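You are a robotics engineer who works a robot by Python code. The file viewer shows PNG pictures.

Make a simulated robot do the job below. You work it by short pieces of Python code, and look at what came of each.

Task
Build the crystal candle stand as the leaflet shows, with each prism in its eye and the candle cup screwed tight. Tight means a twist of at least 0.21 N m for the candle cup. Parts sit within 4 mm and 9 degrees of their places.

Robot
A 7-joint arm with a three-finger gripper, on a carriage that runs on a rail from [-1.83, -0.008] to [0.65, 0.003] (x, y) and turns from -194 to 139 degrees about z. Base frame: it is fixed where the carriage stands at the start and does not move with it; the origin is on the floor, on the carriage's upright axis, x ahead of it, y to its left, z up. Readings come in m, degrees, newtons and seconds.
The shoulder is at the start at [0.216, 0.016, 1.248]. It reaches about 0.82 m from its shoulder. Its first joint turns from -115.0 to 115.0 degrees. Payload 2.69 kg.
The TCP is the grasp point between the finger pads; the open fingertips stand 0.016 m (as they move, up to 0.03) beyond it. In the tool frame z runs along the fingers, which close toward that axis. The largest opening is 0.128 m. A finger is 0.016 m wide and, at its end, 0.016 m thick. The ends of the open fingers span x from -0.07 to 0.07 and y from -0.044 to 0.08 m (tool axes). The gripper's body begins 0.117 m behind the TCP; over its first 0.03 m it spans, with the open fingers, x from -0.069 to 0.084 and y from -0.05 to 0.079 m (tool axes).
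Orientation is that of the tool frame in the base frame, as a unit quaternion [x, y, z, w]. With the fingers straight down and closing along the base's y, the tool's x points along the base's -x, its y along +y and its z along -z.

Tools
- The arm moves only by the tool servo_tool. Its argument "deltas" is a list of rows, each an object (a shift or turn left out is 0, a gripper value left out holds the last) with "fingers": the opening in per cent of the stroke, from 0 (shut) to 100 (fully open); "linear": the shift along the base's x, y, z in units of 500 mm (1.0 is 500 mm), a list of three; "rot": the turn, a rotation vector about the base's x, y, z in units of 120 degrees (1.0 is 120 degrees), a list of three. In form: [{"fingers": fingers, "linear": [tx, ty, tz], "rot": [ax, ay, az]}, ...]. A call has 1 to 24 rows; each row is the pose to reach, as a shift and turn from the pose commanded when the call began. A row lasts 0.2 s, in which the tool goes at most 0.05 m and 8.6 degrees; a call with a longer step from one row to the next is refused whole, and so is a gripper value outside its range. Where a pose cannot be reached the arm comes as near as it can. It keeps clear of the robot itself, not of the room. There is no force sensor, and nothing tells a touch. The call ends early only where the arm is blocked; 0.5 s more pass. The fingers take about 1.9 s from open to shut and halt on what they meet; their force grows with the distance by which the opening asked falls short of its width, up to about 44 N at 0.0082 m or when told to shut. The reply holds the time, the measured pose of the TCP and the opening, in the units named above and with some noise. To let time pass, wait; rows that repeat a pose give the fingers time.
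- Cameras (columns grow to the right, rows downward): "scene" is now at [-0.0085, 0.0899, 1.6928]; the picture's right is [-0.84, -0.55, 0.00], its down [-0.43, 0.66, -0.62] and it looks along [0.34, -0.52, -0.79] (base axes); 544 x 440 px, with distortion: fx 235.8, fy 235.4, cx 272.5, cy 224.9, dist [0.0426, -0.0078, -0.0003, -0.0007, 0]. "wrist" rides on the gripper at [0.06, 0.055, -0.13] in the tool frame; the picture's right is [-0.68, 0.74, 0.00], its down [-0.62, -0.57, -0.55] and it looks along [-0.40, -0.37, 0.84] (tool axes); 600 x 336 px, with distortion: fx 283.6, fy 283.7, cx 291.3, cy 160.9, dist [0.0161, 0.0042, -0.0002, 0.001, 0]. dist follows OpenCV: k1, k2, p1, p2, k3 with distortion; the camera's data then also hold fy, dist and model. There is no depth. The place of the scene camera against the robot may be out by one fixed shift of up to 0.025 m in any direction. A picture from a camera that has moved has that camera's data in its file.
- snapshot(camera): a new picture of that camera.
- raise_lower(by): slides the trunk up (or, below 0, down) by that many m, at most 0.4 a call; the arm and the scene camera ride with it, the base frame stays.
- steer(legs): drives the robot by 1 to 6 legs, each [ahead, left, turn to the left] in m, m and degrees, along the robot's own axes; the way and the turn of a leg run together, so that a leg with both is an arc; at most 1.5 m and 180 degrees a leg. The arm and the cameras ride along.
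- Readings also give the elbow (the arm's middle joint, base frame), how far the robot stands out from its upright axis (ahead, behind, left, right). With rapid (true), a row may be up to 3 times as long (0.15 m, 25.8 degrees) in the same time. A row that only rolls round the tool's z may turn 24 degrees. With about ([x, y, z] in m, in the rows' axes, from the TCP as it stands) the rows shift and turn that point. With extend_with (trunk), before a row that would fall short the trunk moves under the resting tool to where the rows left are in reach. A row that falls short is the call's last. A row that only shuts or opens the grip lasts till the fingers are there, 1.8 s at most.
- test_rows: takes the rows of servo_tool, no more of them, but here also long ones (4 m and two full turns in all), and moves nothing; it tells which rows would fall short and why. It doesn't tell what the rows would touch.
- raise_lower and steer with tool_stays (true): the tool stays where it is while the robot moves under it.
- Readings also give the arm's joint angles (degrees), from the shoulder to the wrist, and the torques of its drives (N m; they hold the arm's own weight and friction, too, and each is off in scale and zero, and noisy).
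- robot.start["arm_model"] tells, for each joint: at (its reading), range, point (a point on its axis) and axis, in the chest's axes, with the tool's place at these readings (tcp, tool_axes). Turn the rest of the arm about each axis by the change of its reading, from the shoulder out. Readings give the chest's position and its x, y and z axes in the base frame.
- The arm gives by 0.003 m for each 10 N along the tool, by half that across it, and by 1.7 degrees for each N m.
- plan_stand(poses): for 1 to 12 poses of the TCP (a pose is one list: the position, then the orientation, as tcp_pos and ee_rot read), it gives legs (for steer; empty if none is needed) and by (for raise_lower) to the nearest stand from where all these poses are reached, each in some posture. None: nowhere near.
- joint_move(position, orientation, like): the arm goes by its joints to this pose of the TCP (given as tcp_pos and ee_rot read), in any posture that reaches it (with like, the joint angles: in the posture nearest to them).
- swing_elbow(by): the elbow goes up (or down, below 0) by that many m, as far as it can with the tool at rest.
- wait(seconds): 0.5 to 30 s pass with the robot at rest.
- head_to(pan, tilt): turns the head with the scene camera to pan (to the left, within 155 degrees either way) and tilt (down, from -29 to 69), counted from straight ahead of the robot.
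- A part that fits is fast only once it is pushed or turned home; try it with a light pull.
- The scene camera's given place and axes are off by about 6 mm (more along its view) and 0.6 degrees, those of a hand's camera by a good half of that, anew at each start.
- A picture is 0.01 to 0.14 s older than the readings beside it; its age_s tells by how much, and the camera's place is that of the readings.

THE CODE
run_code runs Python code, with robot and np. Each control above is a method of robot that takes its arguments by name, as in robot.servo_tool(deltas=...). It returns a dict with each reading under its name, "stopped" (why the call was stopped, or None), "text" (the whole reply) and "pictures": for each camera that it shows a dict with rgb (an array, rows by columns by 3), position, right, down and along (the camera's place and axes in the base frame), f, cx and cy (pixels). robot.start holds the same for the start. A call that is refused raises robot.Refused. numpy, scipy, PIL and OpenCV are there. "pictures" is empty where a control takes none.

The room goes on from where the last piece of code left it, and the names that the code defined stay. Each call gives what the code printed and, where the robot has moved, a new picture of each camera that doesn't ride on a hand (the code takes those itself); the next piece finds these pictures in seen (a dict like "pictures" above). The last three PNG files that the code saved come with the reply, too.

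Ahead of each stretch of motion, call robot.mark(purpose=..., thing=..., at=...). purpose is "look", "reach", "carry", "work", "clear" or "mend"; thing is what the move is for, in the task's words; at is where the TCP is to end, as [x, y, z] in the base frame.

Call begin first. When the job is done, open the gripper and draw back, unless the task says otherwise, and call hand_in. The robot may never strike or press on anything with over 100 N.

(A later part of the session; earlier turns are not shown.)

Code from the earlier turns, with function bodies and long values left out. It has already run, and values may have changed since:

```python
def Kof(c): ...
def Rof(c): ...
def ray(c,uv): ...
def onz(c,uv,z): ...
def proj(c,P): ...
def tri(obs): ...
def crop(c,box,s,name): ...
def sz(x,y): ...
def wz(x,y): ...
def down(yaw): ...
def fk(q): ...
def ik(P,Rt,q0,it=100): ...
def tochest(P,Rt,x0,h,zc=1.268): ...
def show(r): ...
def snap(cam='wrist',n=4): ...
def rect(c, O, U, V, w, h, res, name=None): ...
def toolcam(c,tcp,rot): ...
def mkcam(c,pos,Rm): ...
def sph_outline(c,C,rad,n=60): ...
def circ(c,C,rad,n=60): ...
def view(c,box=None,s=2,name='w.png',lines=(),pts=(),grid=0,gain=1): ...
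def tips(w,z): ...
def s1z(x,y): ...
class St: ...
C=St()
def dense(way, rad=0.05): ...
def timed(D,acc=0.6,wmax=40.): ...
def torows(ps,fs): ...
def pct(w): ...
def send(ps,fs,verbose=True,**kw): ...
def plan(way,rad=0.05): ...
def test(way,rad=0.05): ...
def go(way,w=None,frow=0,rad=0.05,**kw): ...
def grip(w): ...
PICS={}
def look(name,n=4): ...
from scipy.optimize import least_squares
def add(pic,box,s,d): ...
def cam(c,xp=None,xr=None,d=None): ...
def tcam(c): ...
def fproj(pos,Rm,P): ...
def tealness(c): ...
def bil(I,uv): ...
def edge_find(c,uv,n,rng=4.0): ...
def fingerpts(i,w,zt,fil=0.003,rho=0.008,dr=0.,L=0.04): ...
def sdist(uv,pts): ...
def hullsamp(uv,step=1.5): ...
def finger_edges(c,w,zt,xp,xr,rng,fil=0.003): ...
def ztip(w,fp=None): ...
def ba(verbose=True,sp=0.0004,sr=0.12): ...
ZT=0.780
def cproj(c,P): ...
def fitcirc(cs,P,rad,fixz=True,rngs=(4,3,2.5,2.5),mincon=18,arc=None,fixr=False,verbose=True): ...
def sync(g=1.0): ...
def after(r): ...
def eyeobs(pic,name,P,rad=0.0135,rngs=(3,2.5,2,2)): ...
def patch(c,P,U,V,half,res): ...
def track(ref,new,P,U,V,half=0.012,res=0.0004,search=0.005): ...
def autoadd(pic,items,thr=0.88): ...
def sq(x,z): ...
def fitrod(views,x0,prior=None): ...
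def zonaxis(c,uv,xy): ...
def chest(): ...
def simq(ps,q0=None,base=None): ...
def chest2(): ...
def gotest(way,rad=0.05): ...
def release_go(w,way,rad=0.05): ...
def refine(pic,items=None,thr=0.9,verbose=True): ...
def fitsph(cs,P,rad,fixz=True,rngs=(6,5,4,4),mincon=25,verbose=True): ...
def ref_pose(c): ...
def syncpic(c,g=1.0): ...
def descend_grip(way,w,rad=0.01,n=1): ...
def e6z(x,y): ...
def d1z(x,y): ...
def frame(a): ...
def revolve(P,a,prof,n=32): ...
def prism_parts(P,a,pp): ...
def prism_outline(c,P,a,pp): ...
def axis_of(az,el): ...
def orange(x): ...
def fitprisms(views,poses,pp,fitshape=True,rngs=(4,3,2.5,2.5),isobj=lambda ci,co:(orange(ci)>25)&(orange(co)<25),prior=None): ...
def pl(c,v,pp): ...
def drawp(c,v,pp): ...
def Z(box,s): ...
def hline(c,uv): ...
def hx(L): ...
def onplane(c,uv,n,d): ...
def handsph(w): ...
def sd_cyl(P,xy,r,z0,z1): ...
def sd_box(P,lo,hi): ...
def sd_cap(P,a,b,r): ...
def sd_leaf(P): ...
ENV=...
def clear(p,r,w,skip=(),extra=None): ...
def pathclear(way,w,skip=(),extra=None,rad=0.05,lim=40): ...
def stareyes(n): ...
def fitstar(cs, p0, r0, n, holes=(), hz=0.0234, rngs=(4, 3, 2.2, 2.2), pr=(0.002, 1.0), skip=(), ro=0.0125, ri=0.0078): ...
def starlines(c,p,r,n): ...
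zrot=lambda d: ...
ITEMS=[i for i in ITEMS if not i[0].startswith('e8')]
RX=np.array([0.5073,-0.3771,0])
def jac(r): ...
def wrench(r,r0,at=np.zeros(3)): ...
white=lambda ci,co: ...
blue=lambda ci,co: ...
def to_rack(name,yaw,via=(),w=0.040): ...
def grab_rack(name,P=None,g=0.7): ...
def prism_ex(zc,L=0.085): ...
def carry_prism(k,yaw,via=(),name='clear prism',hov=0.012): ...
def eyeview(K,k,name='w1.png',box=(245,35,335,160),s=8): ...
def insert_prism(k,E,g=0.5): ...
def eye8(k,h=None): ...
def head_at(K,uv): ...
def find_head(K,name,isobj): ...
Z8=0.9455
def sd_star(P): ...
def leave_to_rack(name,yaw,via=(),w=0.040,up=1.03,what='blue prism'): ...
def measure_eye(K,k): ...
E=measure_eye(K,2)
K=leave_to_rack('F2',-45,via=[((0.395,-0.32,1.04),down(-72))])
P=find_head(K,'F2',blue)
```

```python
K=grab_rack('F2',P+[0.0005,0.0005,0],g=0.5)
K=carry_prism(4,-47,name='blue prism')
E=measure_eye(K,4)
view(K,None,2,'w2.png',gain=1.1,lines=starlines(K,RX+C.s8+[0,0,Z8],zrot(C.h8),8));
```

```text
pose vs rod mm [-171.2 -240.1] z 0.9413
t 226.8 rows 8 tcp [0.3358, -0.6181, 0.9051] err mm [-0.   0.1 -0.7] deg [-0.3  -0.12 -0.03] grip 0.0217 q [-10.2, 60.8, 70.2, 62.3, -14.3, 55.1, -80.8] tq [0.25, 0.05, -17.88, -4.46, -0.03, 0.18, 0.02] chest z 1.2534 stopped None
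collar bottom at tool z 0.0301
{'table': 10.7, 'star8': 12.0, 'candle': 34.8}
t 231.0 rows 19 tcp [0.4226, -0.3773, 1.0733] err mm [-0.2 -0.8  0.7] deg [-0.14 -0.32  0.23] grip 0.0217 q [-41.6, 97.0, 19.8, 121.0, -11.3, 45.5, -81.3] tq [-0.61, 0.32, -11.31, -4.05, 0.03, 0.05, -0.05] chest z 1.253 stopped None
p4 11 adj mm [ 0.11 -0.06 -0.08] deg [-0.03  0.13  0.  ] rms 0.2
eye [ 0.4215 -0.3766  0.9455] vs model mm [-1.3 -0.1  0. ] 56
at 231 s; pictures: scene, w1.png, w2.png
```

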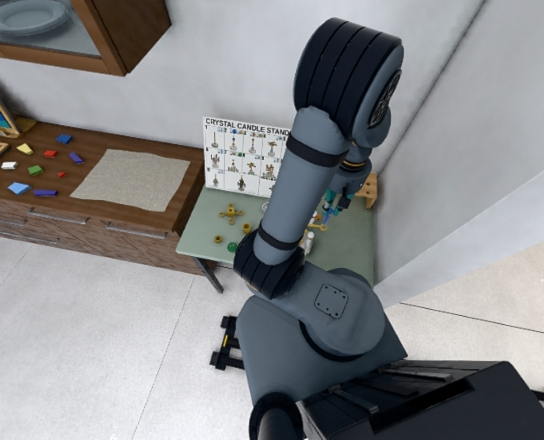

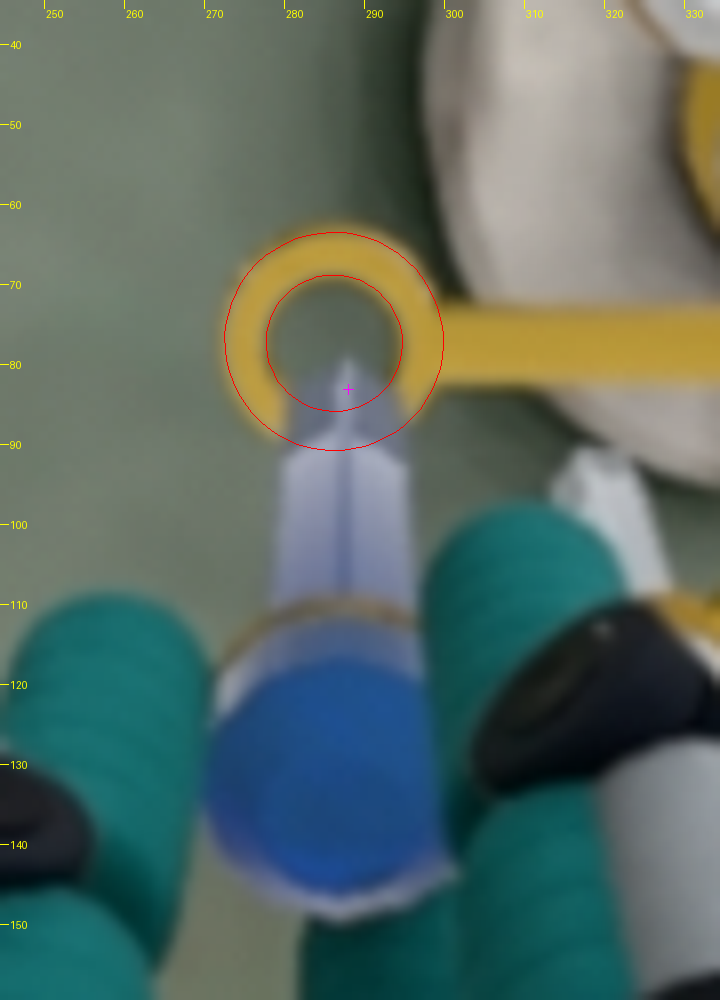

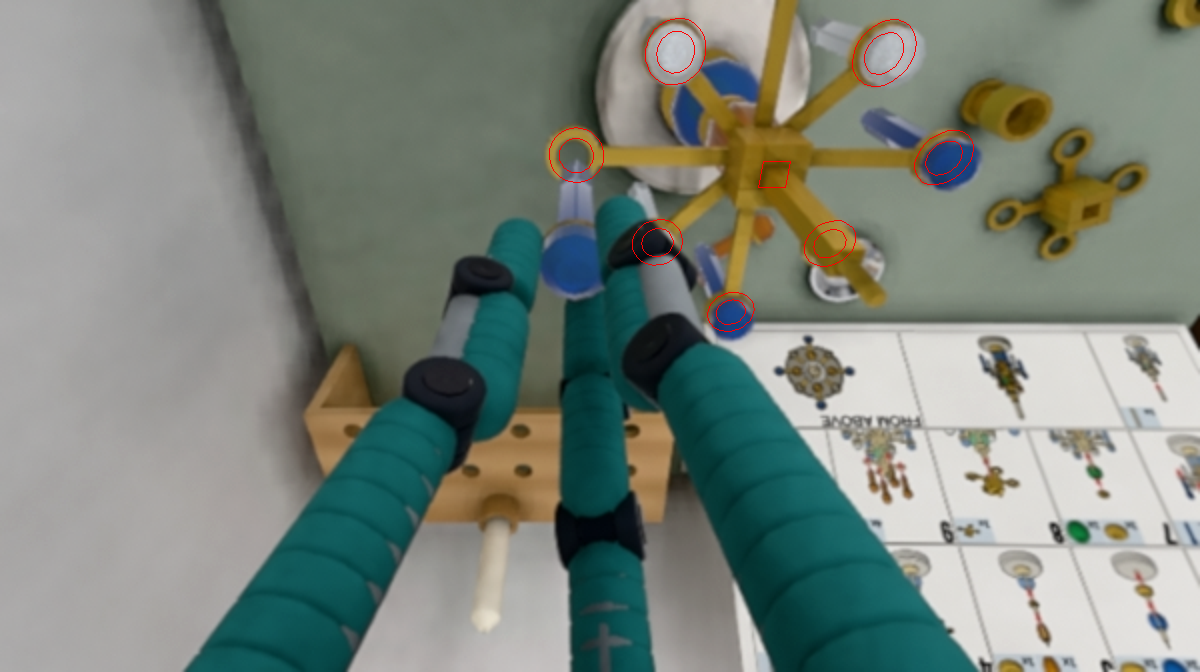

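```python
C.zc=0.0307
K=insert_prism(4,E,g=0.4)
sG=fitsph([cam('d1'),cam('c1'),cam('q1'),cam('p1')],(0.747,-0.298,0.80),0.022,fixz=False)
print(tri([(cam('d1'),wz(975,231)),(cam('c1'),wz(235,288)),(cam('q1'),wz(988,79))]))
```

```text
pose vs rod mm [-84.59  -0.26] z 1.0732
t 234.3 rows 14 tcp [0.4234, -0.3762, 0.9776] err mm [1.9 0.4 0.4] deg [-0.42  0.18 -0.13] grip 0.0217 q [-46.3, 101.2, 36.5, 122.1, -6.3, 24.3, -73.9] tq [-0.18, -0.21, -12.32, -3.02, 0.03, -0.01, -0.01] chest z 1.2524 stopped None
q4 4 adj mm [-0.53 -0.38 -0.04] deg [-0.02  0.17 -0.19] rms 0.15
sphere [ 0.7473 -0.2979  0.7987] dia 39.7 rms 0.45 255
(array([ 0.7472, -0.2978,  0.8151]), [array([ 0.6, -0.4]), array([-0.4, -0.4]), array([-0.5,  0.8])])
at 234 s; pictures: scene, w2.png
```

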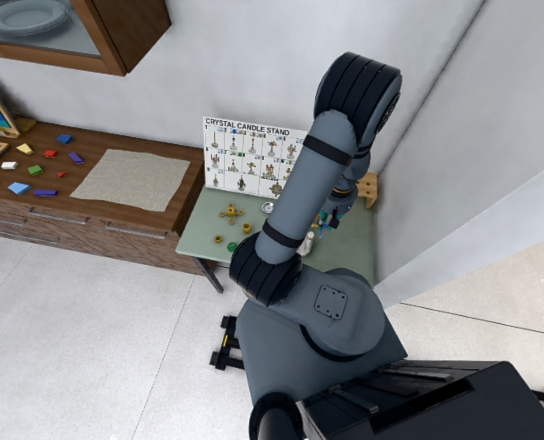

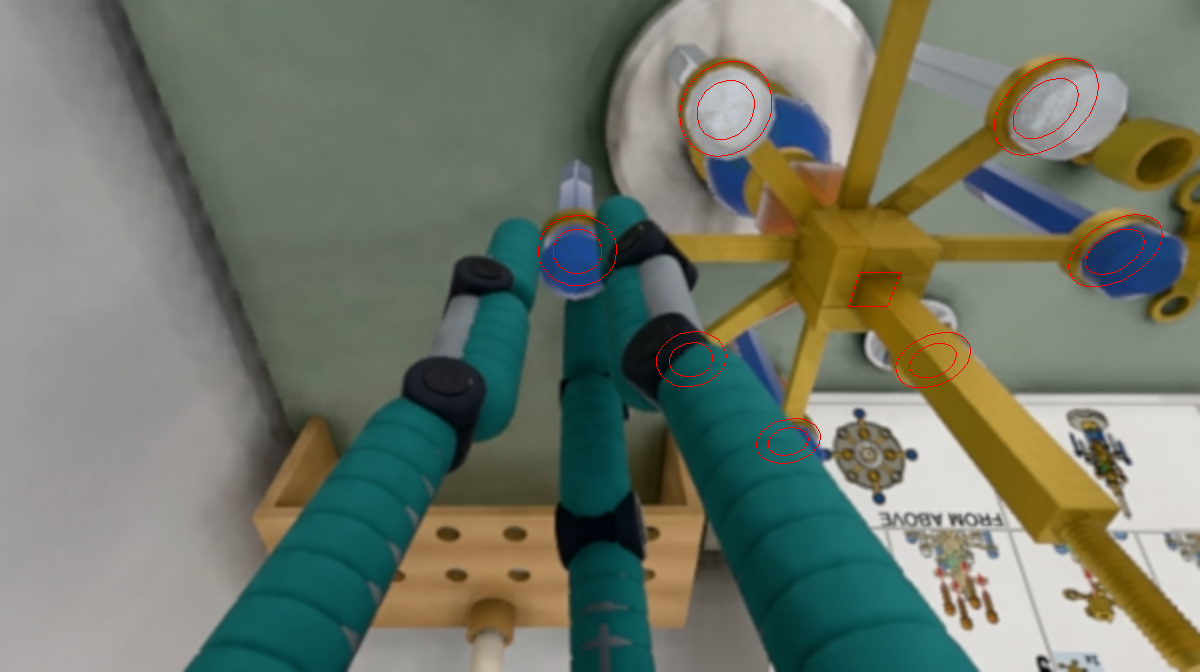

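```python
PG=np.array([0.7472,-0.2978,0])
way=[((C.p[0],C.p[1],1.135),C.r,0.14,0.04),((0.66,-0.32,1.135),down(-47),0.22,0.07),(PG+[0,0,0.95],down(-47),0.2,0.04),(PG+[0,0,0.865],down(-47),0.12)]
print(pathclear(way,0.04),pathclear(way,0.072));gotest(way)
robot.mark(purpose='clear',thing='blue prism',at=[C.p[0],C.p[1],1.13]);grip(0.04)
robot.mark(purpose='reach',thing='green bead',at=[PG[0],PG[1],0.818])
go(way,w=0.072,frow=7)
c=look('i1');K=refine('i1')
view(K,None,2,'w2.png',gain=1.1);
view(K,(245,55,335,145),10,'w1.png',gain=1.2,grid=10,lines=[circ(K,PG+[0,0,0.815],0.0075),sph_outline(K,PG+[0,0,0.7975],0.021)]);
```

```text
{'star8': 7.5, 'green': 15.2, 'rod': 33.2} {'star8': -2.3, 'green': 21.6, 'stack': 34.3, 'rod': 36.0, 'cup': 39.0}
t 235.0 rows 1 tcp [0.4234, -0.3761, 0.9775] err mm [1.9 0.5 0.3] deg [-0.32  0.14  0.23] grip 0.0395 q [-46.3, 101.2, 36.5, 122.2, -6.3, 24.3, -74.5] tq [-0.12, -0.2, -12.55, -3.02, -0.03, 0.1, 0.03] chest z 1.2524 stopped None
t 239.7 rows 21 tcp [0.7479, -0.2982, 0.865] err mm [ 0.7 -0.4  0. ] deg [-0.11  0.05  0.23] grip 0.0716 q [-75.7, 71.9, 60.0, 108.7, -3.1, 13.0, -13.3] tq [-0.46, 0.29, -15.17, -1.95, 0.06, -0.04, 0.01] chest z 1.2536 stopped None
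i1 no features
at 240 s; pictures: scene, w2.png, w1.png
```

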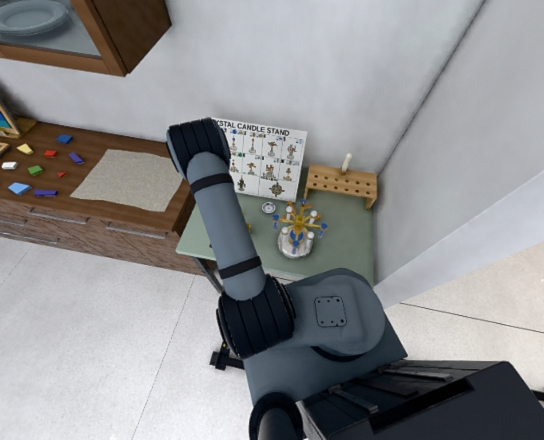

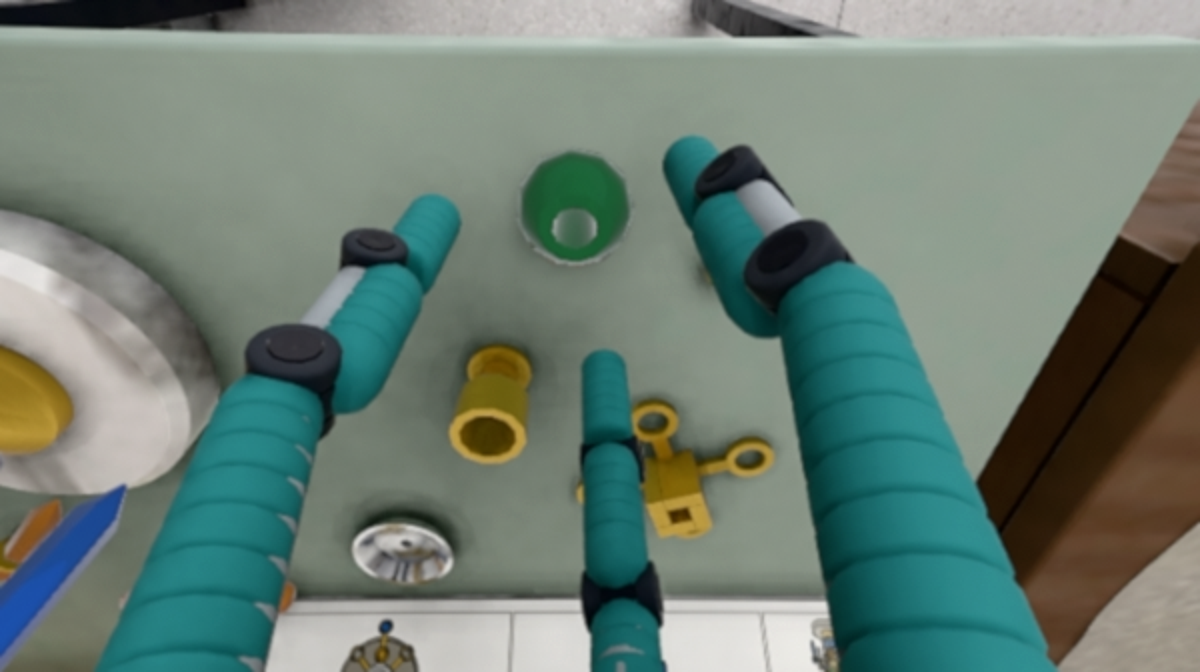

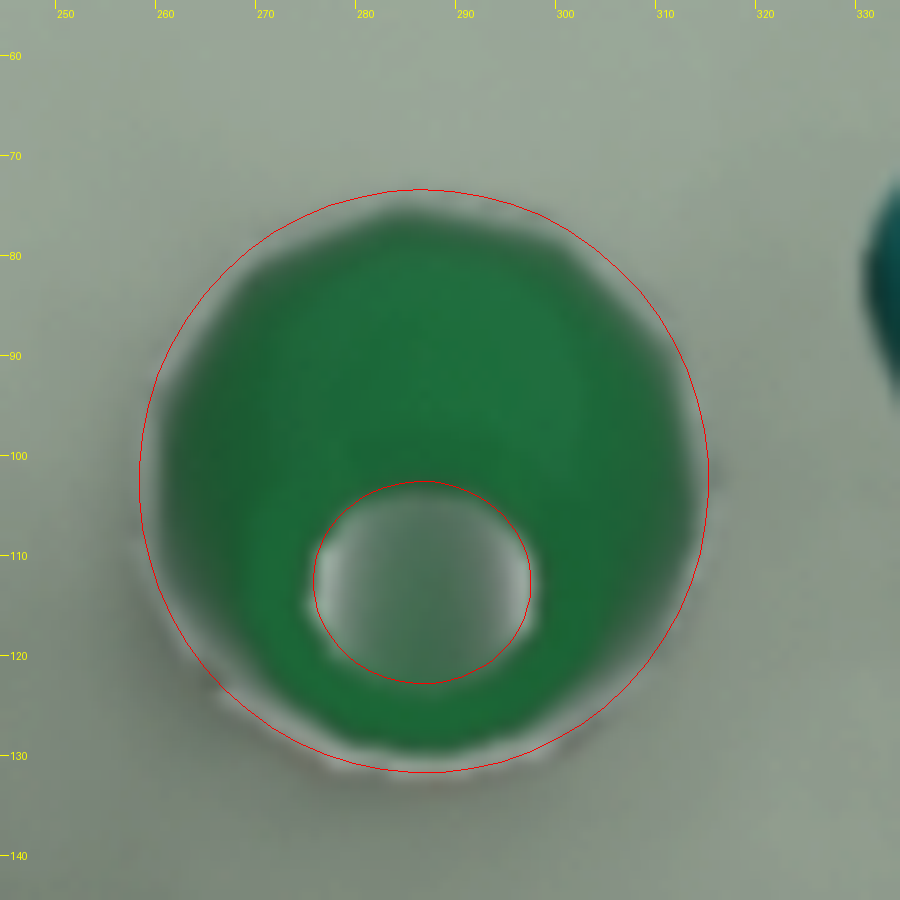

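```python
sync(0.3)
descend_grip([((0.7472,-0.2983,0.8185),down(-47),0.045)],0.037)
c=look('i2');zt=c['tcp'][2]-0.8162;zb=c['tcp'][2]-ZT;print(zt,zb)
view(cam(c),(230,80,350,190),8,'w2.png',gain=1.3,grid=10,lines=[circ(tcam(c),(0,0,zt),0.0075)]);
assert 0.039<c['grip']<0.044
del ENV['green']
robot.mark(purpose='carry',thing='green bead',at=[RX[0],RX[1],1.009])
way=[((C.p[0],C.p[1],0.85),down(-47),0.08,0.005),((0.70,-0.315,1.14),down(-47),0.2),(RX+[0,0,1.14],down(-47),0.16,0.012),(RX+[0,0,1.119],down(-47),0.04)]
print(pathclear(way,0.042,extra=np.array([[0,0,0.02,0.021]])));gotest(way);go(way)
c=look('i3');K=refine('i3');syncpic(c,0.5)
view(K,(220,20,360,190),6,'w1.png',gain=1.3,lines=[circ(tcam(c),(0,0,zt),0.0075)]+[cproj(K,sq([RX[0],RX[1],0.0096,0],[0.97,1.048])[[j,j+4]]) for j in range(2)],grid=10);
```

```text
t 242.4 rows 8 tcp [0.7463, -0.2993, 0.8176] err mm [-0.9 -1.  -0.9] deg [-0.   -0.   -0.29] grip 0.0424 q [-76.3, 72.7, 68.6, 103.4, -2.0, 9.2, -12.2] tq [0.21, -0.18, -14.81, -2.13, -0.01, 0.1, -0.03] chest z 1.2515 stopped None
0.0013999999999999568 0.03759999999999997
{'table': -2.5, 'rod': 6.0, 'cup': 36.7, 'ring1': 39.0}
t 246.4 rows 18 tcp [0.5088, -0.3765, 1.1188] err mm [ 1.5  0.6 -0.2] deg [ 0.    0.   -0.18] grip 0.0424 q [-43.9, 83.3, 10.6, 120.8, -15.1, 56.7, -67.7] tq [-0.36, 0.35, -9.92, -4.37, 0.09, 0.04, -0.03] chest z 1.2505 stopped None
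i3 14 adj mm [-0.32 -0.42 -0.02] deg [-0.06  0.17 -0.09] rms 0.17
pose vs rod mm [1.18 0.18] z 1.1188
at 246 s; pictures: scene, w2.png, w1.png
```

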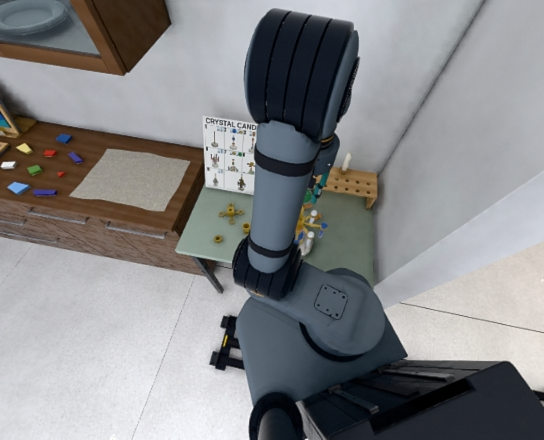

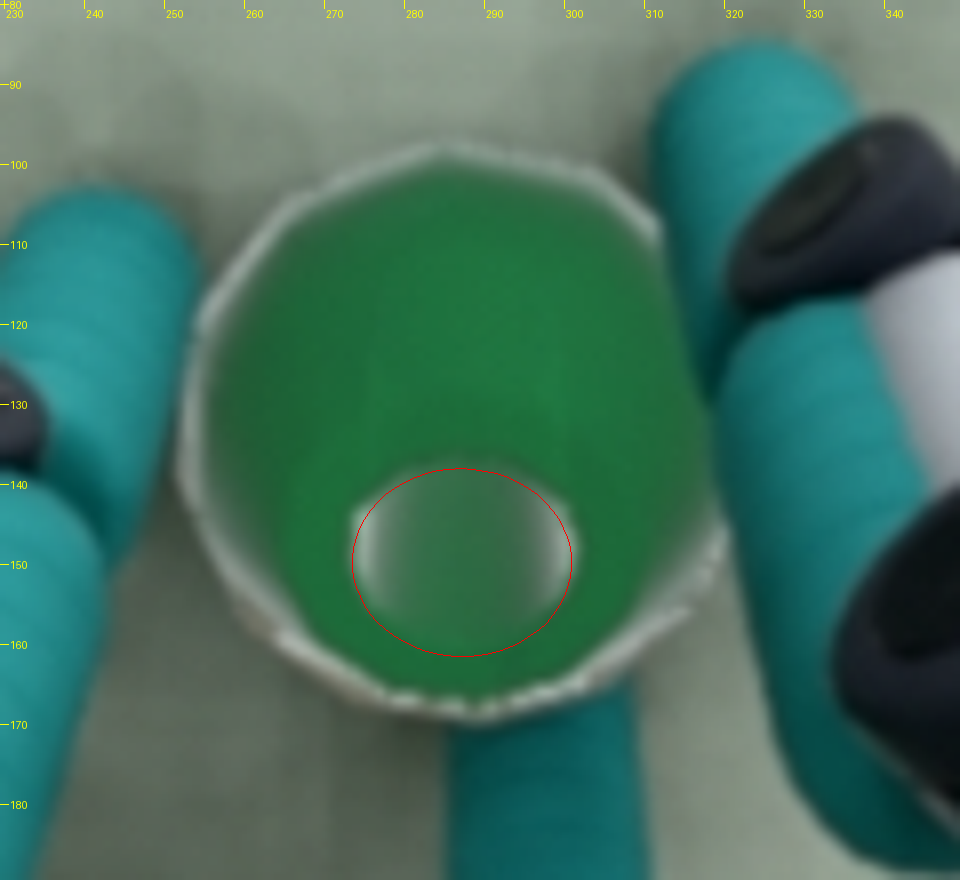

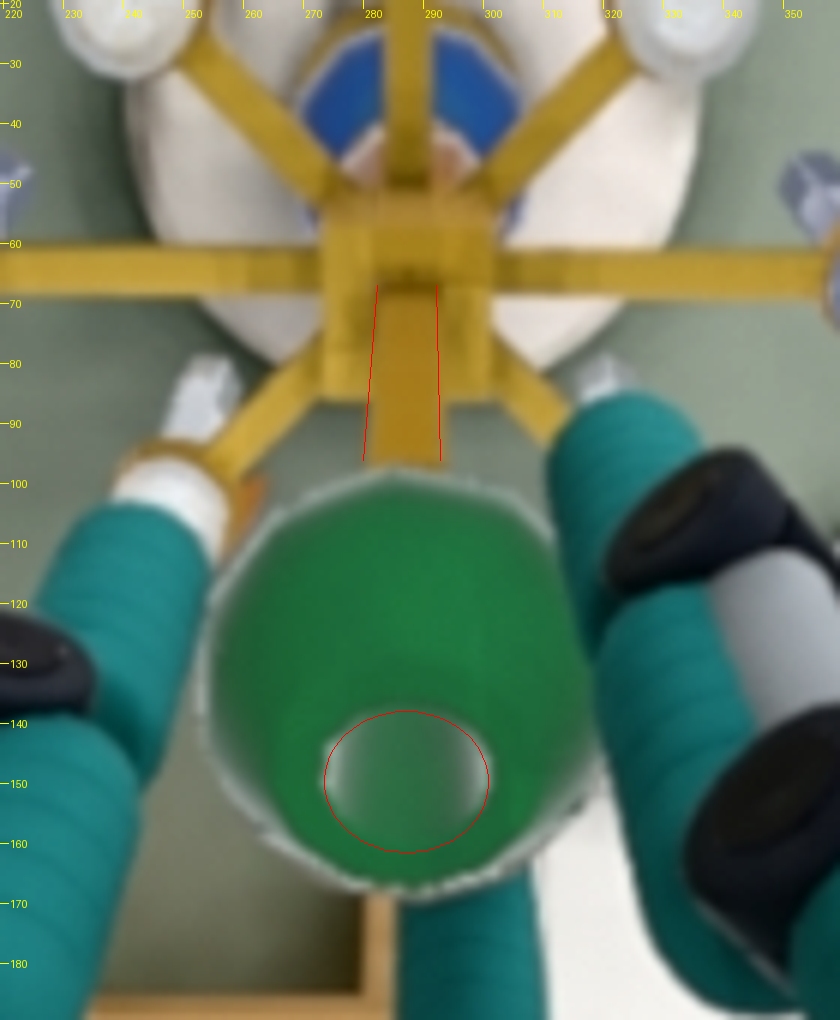

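```python
import inspect
print(C.p, C.r.as_quat() if hasattr(C.r,'as_quat') else C.r, C.f)
```

```text
[ 0.5079 -0.377   1.1189] [ 0.3998  0.9166 -0.0005 -0.0005] 28.90625
at 246 s; pictures: none, as the robot has not moved
```

```python
r0=C.last
robot.mark(purpose='carry',thing='green bead',at=[RX[0],RX[1],1.009])
off=np.array([-0.0003,-0.0002,0])
r=go([(RX+off+[0,0,1.10],down(-47),0.04),(RX+off+[0,0,1.06],down(-47),0.028)],rad=0.004)
c=look('i4'); print(c['tcp'],c['grip'])
try: print(wrench(r,r0,c['tcp']))
except Exception as e: print(e)
view(c,None,2,'w.png')
```

```text
t 248.8 rows 10 tcp [0.5059, -0.3779, 1.06] err mm [-1.1 -0.6  0. ] deg [-0.06  0.15 -0.18] grip 0.0424 q [-50.5, 90.3, 21.4, 122.0, -11.0, 42.4, -63.9] tq [-0.74, -0.24, -11.38, -3.62, 0.01, 0.04, 0.06] chest z 1.2521 stopped None
[ 0.5059 -0.3779  1.06  ] 0.0424
[-1.2971  0.8026 -1.4672 -0.004   0.0039  0.1728]
at 249 s; pictures: scene, w.png
```

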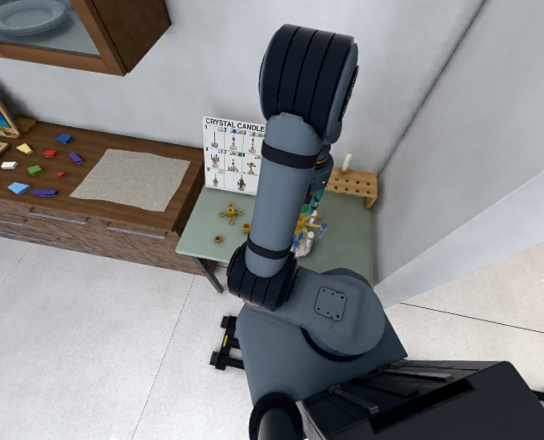

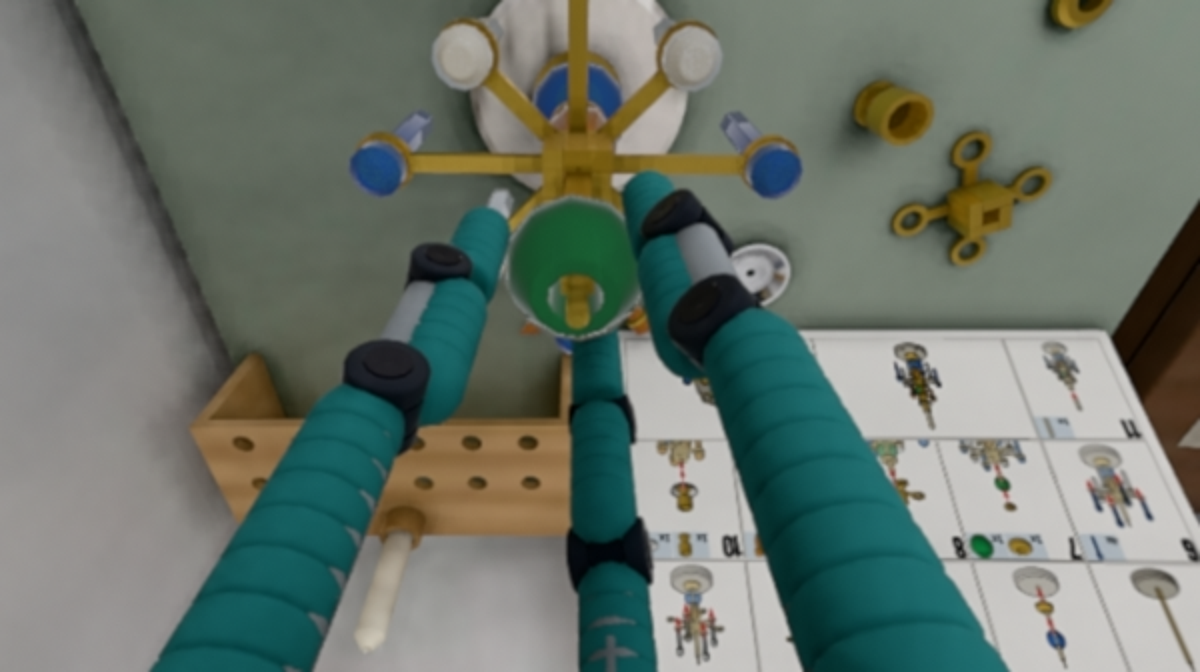

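```python
way=[(RX+[0.0004,0.0002,1.02],down(-47),0.07),(RX+[0.0004,0.0002,1.009],down(-47),0.03)]
print(pathclear(way,0.0424,skip=('rod',)))
r1=C.last
r=go(way,rad=0.004)
c=look('i5'); print(c['tcp'],c['grip'])
print(wrench(r,r1,c['tcp']))
view(c,None,2,'w.png')
```

```text
{'star8': 8.6, 'stack': 34.3}
t 250.5 rows 6 tcp [0.5066, -0.3772, 1.0088] err mm [-1.1 -0.3 -0.2] deg [-0.06  0.15 -0.18] grip 0.0424 q [-52.1, 91.7, 30.1, 124.0, -7.7, 30.0, -60.5] tq [-0.24, 0.06, -11.7, -3.53, 0.08, -0.04, 0.02] chest z 1.2521 stopped None
[ 0.5066 -0.3772  1.0088] 0.0424
[ 0.8733 -0.6266  0.7819  0.0002 -0.0019 -0.0514]
at 250 s; pictures: scene, w.png
```

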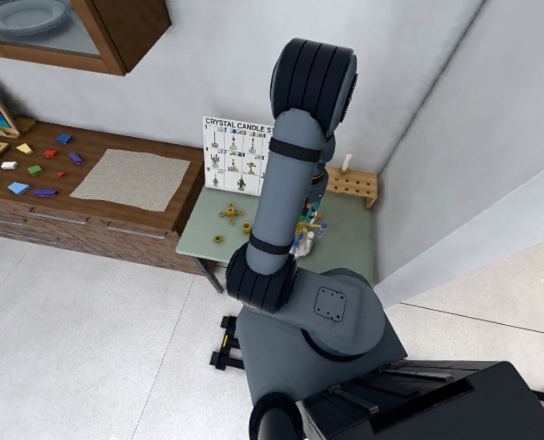

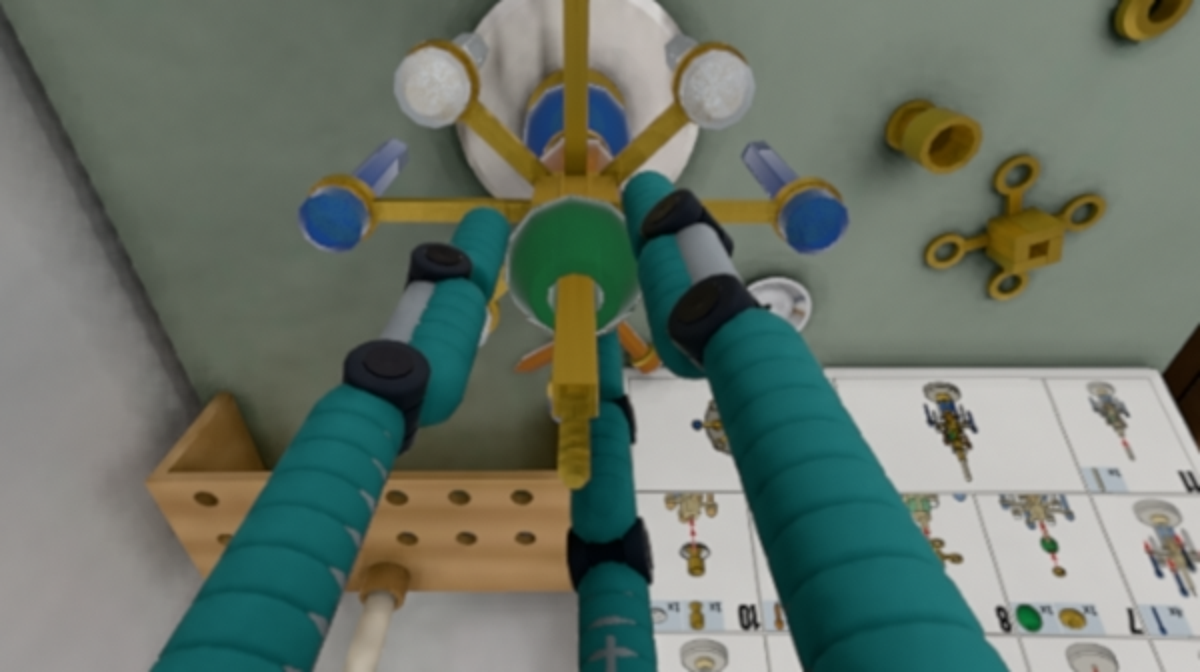

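```python
ENV['green']=lambda P: np.linalg.norm(P-np.array([RX[0],RX[1],0.988]),axis=1)-0.022
RG=np.array([0.8180,-0.3255,0])
way=[(RX+[0,0,1.125],down(-47),0.2,0.02),(RG+[-0.06,-0.005,1.06],down(-47),0.25,0.08),(RG+[0,0,0.868],down(-47),0.2)]
print(pathclear(way,0.066,skip=('green',)))
robot.mark(purpose='clear',thing='green bead',at=[RX[0],RX[1],1.125])
print(gotest(way))
```

```text
{'rod': 14.9, 'star8': 16.3, 'stack': 37.6}
None
at 250 s; pictures: scene
```

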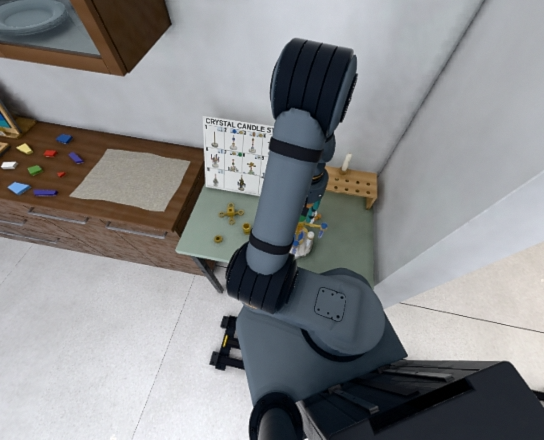

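```python
robot.mark(purpose='clear',thing='green bead',at=[RX[0],RX[1],1.115])
release_go(0.066,[(RX+[0,0,1.115],down(-47),0.2)])
c=look('i6')
robot.mark(purpose='reach',thing='brass ring',at=[RG[0],RG[1],0.812])
way=[(RX+[0.06,0.01,1.125],down(-47),0.25,0.04),(RG+[-0.03,-0.005,1.02],down(-47),0.25,0.08),(RG+[0,0,0.868],down(-47),0.2)]
print(pathclear(way,0.066))
go(way)
c2=look('j0')
view(c,None,2,'w0.png');view(c2,None,2,'w.png')
```

```text
t 252.5 rows 6 tcp [0.5071, -0.3762, 1.1141] err mm [-0.2  0.9 -0.9] deg [-0.11  0.05 -0.18] grip 0.0655 q [-46.6, 86.3, 12.3, 119.7, -14.9, 55.9, -67.8] tq [0.7, -0.23, -9.34, -4.58, -0.07, 0.17, -0.02] chest z 1.2521 stopped None
{'rod': 19.6}
t 255.6 rows 13 tcp [0.8174, -0.3246, 0.8686] err mm [-0.6  0.9  0.6] deg [-0.06  0.15 -0.18] grip 0.0655 q [-71.0, 60.3, 64.2, 92.5, -7.1, 27.1, -9.1] tq [-0.81, 0.41, -16.45, -2.86, 0.07, -0.03, -0.04] chest z 1.2545 stopped None
at 256 s; pictures: scene, w0.png, w.png
```

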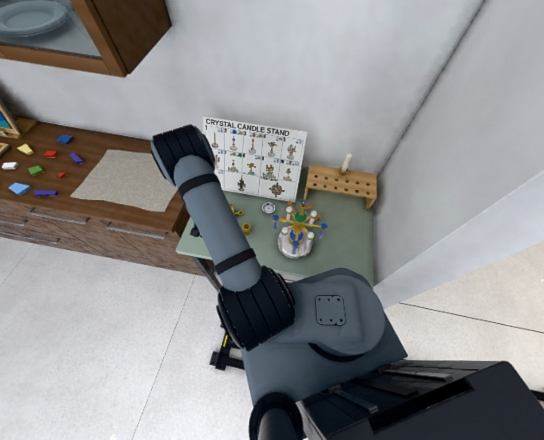

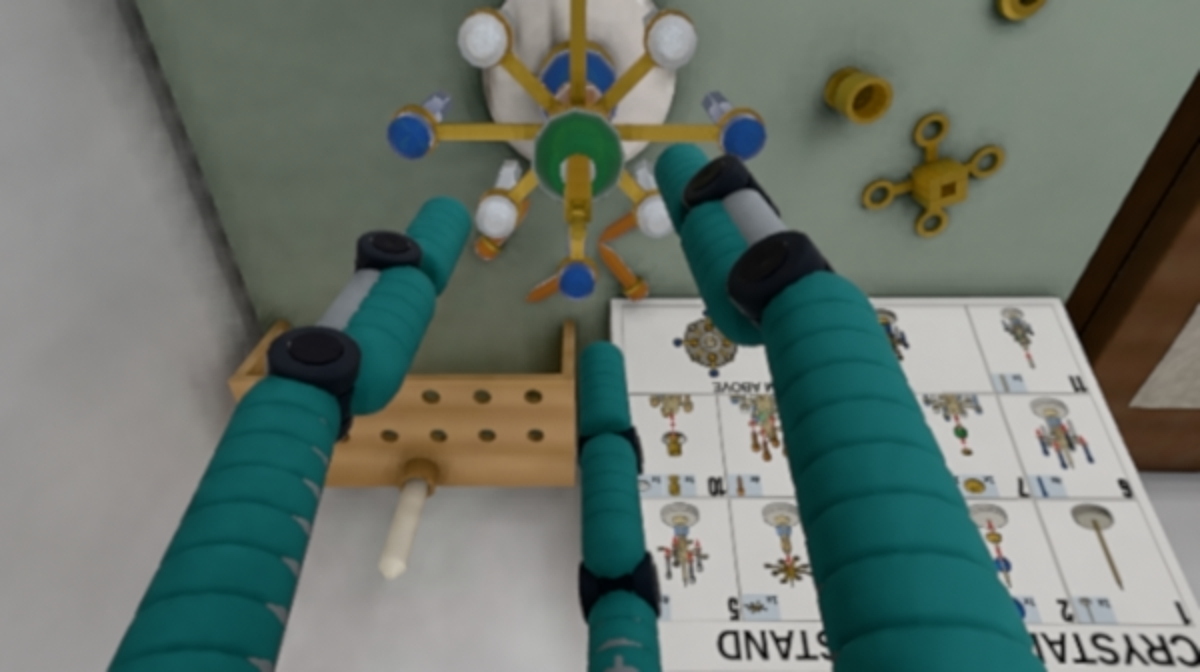

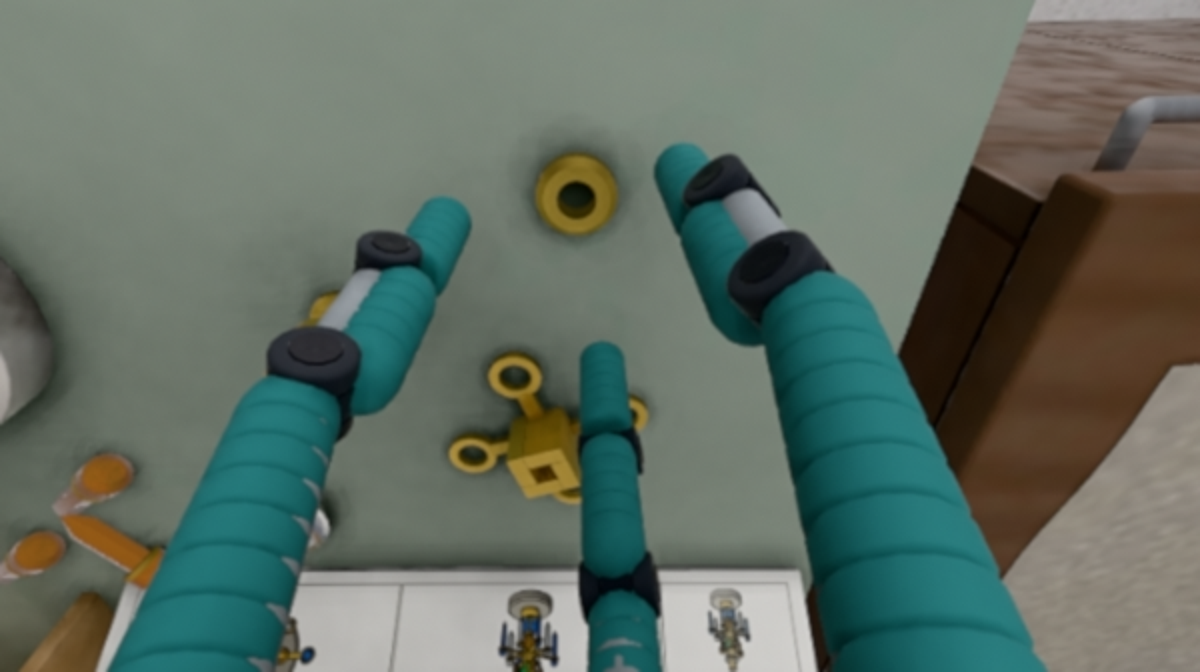

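```python
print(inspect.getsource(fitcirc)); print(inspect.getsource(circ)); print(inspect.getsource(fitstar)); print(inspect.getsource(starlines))
cc=cam('j0')
view(cc,(248,60,330,135),10,'w.png',lines=[cproj(cc,circ([RG[0],RG[1],0.792],0.016)),cproj(cc,circ([RG[0],RG[1],0.792],0.0075)),cproj(cc,circ([RG[0],RG[1],0.780],0.016))])
print([i[0] for i in ITEMS])
```

```text
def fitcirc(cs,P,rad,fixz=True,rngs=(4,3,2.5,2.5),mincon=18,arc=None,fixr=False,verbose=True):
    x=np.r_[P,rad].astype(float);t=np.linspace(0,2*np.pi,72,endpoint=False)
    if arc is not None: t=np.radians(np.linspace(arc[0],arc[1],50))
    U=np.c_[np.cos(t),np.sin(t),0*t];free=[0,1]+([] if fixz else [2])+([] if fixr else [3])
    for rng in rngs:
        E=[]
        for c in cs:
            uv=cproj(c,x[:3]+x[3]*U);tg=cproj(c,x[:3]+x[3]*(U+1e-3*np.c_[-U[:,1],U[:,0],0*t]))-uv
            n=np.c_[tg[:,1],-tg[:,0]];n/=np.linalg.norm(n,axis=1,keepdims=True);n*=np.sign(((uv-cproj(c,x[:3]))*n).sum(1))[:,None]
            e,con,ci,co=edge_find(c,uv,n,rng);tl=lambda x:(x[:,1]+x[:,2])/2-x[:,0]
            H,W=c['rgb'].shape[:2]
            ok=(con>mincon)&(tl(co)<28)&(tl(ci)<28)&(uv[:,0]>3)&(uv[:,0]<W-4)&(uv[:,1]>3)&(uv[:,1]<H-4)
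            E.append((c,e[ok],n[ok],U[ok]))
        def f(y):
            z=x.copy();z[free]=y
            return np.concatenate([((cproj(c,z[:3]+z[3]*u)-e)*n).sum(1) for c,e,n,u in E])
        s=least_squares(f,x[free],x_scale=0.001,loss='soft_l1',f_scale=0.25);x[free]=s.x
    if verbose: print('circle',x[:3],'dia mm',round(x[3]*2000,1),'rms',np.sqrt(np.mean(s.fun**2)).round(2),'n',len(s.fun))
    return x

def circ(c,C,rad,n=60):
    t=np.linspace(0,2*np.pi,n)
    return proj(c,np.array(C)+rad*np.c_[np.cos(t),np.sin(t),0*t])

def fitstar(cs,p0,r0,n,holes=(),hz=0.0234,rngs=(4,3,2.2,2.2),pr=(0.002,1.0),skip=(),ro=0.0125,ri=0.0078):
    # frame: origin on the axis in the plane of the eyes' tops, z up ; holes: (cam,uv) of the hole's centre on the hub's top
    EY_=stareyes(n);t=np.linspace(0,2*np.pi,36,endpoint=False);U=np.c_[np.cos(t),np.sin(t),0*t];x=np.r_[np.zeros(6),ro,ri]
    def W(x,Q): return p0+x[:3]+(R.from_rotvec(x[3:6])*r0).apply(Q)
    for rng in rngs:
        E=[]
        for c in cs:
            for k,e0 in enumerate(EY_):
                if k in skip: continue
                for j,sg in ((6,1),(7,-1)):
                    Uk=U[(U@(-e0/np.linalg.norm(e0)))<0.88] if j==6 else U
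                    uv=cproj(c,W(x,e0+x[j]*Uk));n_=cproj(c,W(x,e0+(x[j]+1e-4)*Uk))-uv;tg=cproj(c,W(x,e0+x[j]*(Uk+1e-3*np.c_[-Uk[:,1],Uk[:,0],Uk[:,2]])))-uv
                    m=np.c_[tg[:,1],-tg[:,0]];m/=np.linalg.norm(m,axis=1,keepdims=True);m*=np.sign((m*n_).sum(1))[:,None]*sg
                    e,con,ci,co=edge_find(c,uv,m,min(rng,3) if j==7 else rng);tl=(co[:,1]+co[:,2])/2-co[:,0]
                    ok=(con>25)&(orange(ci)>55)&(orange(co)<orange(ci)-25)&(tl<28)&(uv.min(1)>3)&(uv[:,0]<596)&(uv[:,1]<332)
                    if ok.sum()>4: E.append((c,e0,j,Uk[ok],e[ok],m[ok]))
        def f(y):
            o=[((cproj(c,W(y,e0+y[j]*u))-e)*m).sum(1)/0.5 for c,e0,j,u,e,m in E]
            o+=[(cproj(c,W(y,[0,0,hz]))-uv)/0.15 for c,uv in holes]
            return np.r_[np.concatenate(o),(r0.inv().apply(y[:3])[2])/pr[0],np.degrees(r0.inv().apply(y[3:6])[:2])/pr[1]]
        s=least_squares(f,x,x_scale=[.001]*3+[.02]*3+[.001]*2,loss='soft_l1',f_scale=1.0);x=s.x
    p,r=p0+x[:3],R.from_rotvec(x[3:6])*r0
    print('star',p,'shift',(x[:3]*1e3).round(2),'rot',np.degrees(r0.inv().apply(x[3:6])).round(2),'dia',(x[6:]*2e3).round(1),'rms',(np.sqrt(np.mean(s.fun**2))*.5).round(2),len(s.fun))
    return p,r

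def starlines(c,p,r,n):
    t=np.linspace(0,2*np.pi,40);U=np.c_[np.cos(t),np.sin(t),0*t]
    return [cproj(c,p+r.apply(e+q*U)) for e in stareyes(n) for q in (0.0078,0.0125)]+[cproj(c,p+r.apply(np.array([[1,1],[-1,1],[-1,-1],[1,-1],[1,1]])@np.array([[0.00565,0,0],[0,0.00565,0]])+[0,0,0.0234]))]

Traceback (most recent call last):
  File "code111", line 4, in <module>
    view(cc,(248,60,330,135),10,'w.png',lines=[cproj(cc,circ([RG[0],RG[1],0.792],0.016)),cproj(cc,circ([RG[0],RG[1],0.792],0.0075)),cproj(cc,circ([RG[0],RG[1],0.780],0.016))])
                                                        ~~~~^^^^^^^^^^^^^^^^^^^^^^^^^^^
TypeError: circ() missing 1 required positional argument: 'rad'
at 256 s; pictures: none, as the robot has not moved
```

```python
def circ3(P,rad,n=60):
    t=np.linspace(0,2*np.pi,n);return np.array(P)+rad*np.c_[np.cos(t),np.sin(t),0*t]
cc=cam('j0')
x=fitcirc([cc],[RG[0],RG[1],0.792],0.0075)
view(cc,(248,60,330,135),10,'w.png',lines=[cproj(cc,circ3([RG[0],RG[1],0.792],0.016)),cproj(cc,circ3([RG[0],RG[1],0.792],0.0075)),cproj(cc,circ3([RG[0],RG[1],0.780],0.016))])
print([i[0] for i in ITEMS])
```

```text
circle [ 0.8172 -0.3251  0.792 ] dia mm 15.0 rms 0.09 n 72
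['g7', 'gi', 'b2', 'r7', 'G21', 'G31', 'G01', 'G02', 'BL', 'G13', 'e4N', 'e4S', 'e4E', 'e4W', 'fa', 'cup10', 't10', 't9', 'am9', 'b5', 's4', 'b4', 's8', 'fin', 'i10', 'hB4', 'hF3', 'hB2']
at 256 s; pictures: w.png
```

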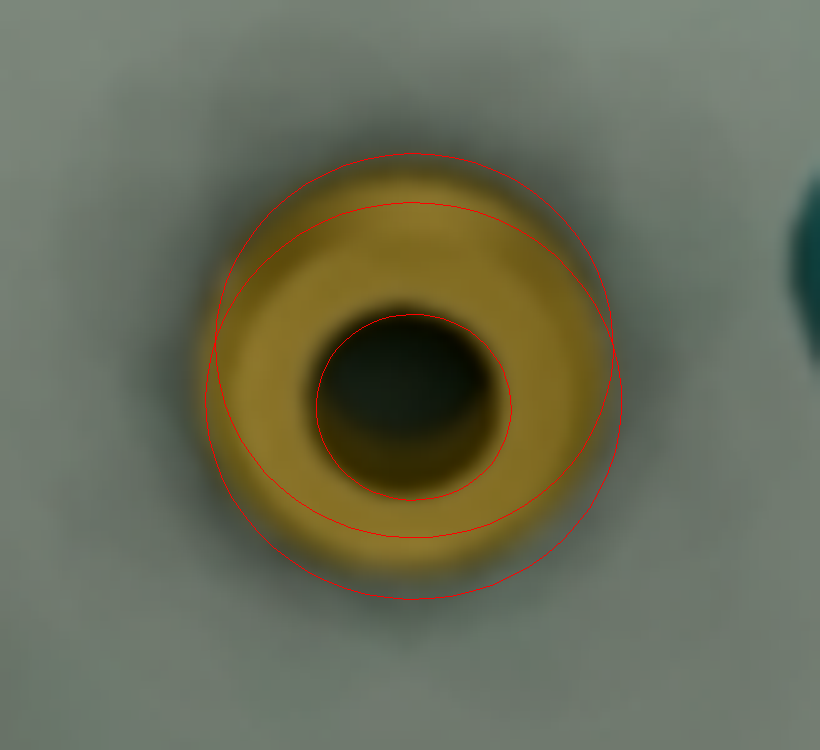

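```python
RG=np.array([0.8173,-0.3252,0])
sync(0.4)
descend_grip([(RG+[0,0,0.835],down(-47),0.12),(RG+[0,0,0.812],down(-47),0.045)],0.029)
c=look('j1');print(c['tcp'],c['grip'])
tc=tcam(c)
view(c,None,2,'w.png')
```

```text
t 258.0 rows 7 tcp [0.8182, -0.325, 0.8113] err mm [ 0.9  0.2 -0.7] deg [-0.11  0.05  0.23] grip 0.0316 q [-69.3, 58.2, 73.8, 87.4, -5.7, 21.8, -7.8] tq [0.02, 0.08, -16.32, -2.82, -0.02, 0.05, 0.0] chest z 1.2544 stopped None
[ 0.8182 -0.325   0.8113] 0.0316
at 258 s; pictures: scene, w.png
```

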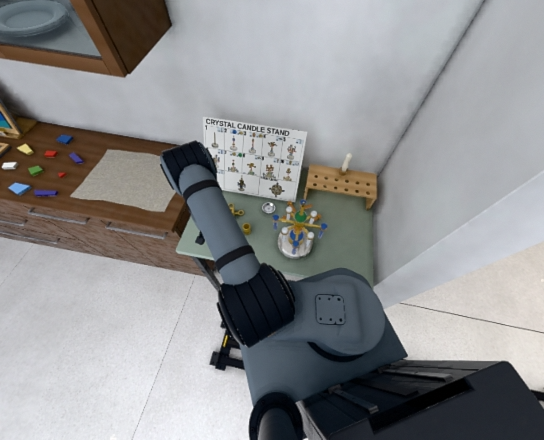

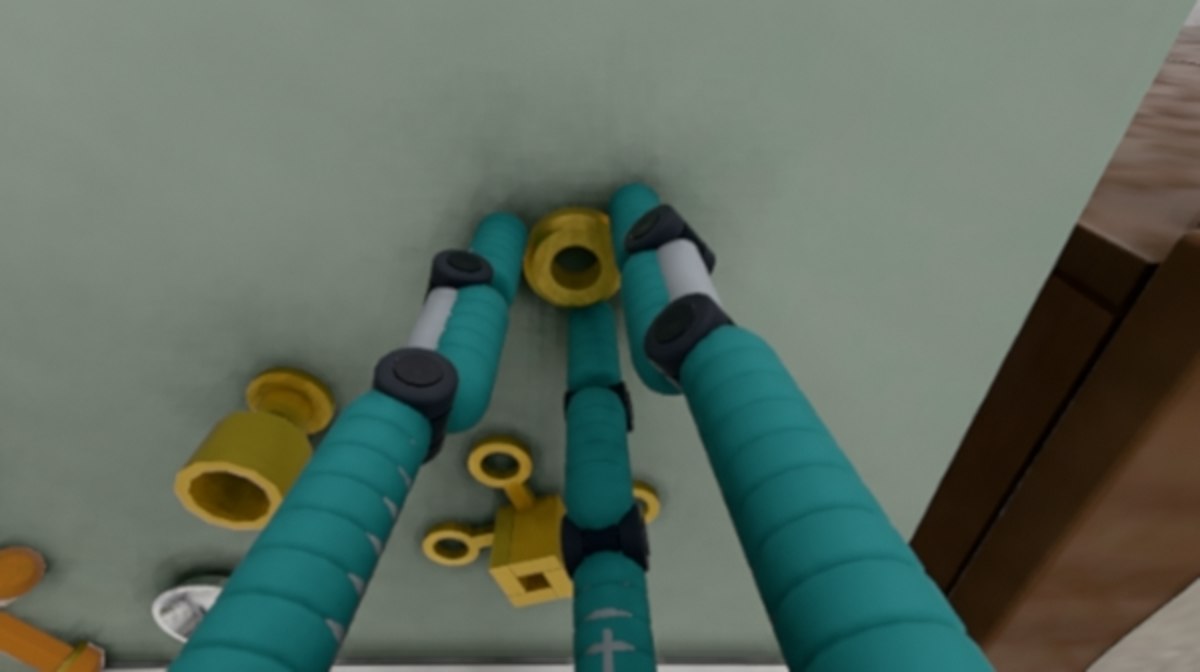

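```python
x=fitcirc([tcam('j1')],[0,0,0.0195],0.0075)
ENV.pop('ring1',None)
robot.mark(purpose='carry',thing='brass ring',at=[RX[0],RX[1],1.039])
way=[(RG+[0,0,0.92],down(-47),0.2,0.05),(RX+[0.12,0.02,1.125],down(-47),0.25,0.07),(RX+[0.02,0,1.122],down(-47),0.2,0.01),(RX+[0,0,1.113],down(-47),0.08)]
print(pathclear(way,0.032))
go(way)
c=look('j2');print(c['tcp'],c['grip'])
x2=fitcirc([tcam('j2')],[0,0,0.0195],0.0075)
cc=refine('j2')
view(cc,(230,50,350,180),6,'w.png',lines=[cproj(cc,circ3([RX[0],RX[1],1.048],0.0068)),cproj(cc,circ3([RX[0],RX[1],1.071],0.003))])
```

```text
circle [0.0004 0.0003 0.0195] dia mm 15.0 rms 0.1 n 72
{'table': 2.6, 'rod': 15.2}
t 261.3 rows 14 tcp [0.5064, -0.3765, 1.1132] err mm [-0.9  0.6  0.2] deg [-0.15 -0.06  0.23] grip 0.0316 q [-44.2, 83.8, 11.7, 121.4, -14.4, 54.7, -67.7] tq [-0.77, -0.26, -9.96, -4.98, -0.07, 0.1, 0.06] chest z 1.252 stopped None
[ 0.5064 -0.3765  1.1132] 0.0316
circle [0.001  0.0007 0.0195] dia mm 14.5 rms 0.39 n 72
j2 14 adj mm [ 0.64 -0.5  -0.48] deg [ 0.05  0.04 -0.07] rms 0.2
at 261 s; pictures: scene, w.png
```

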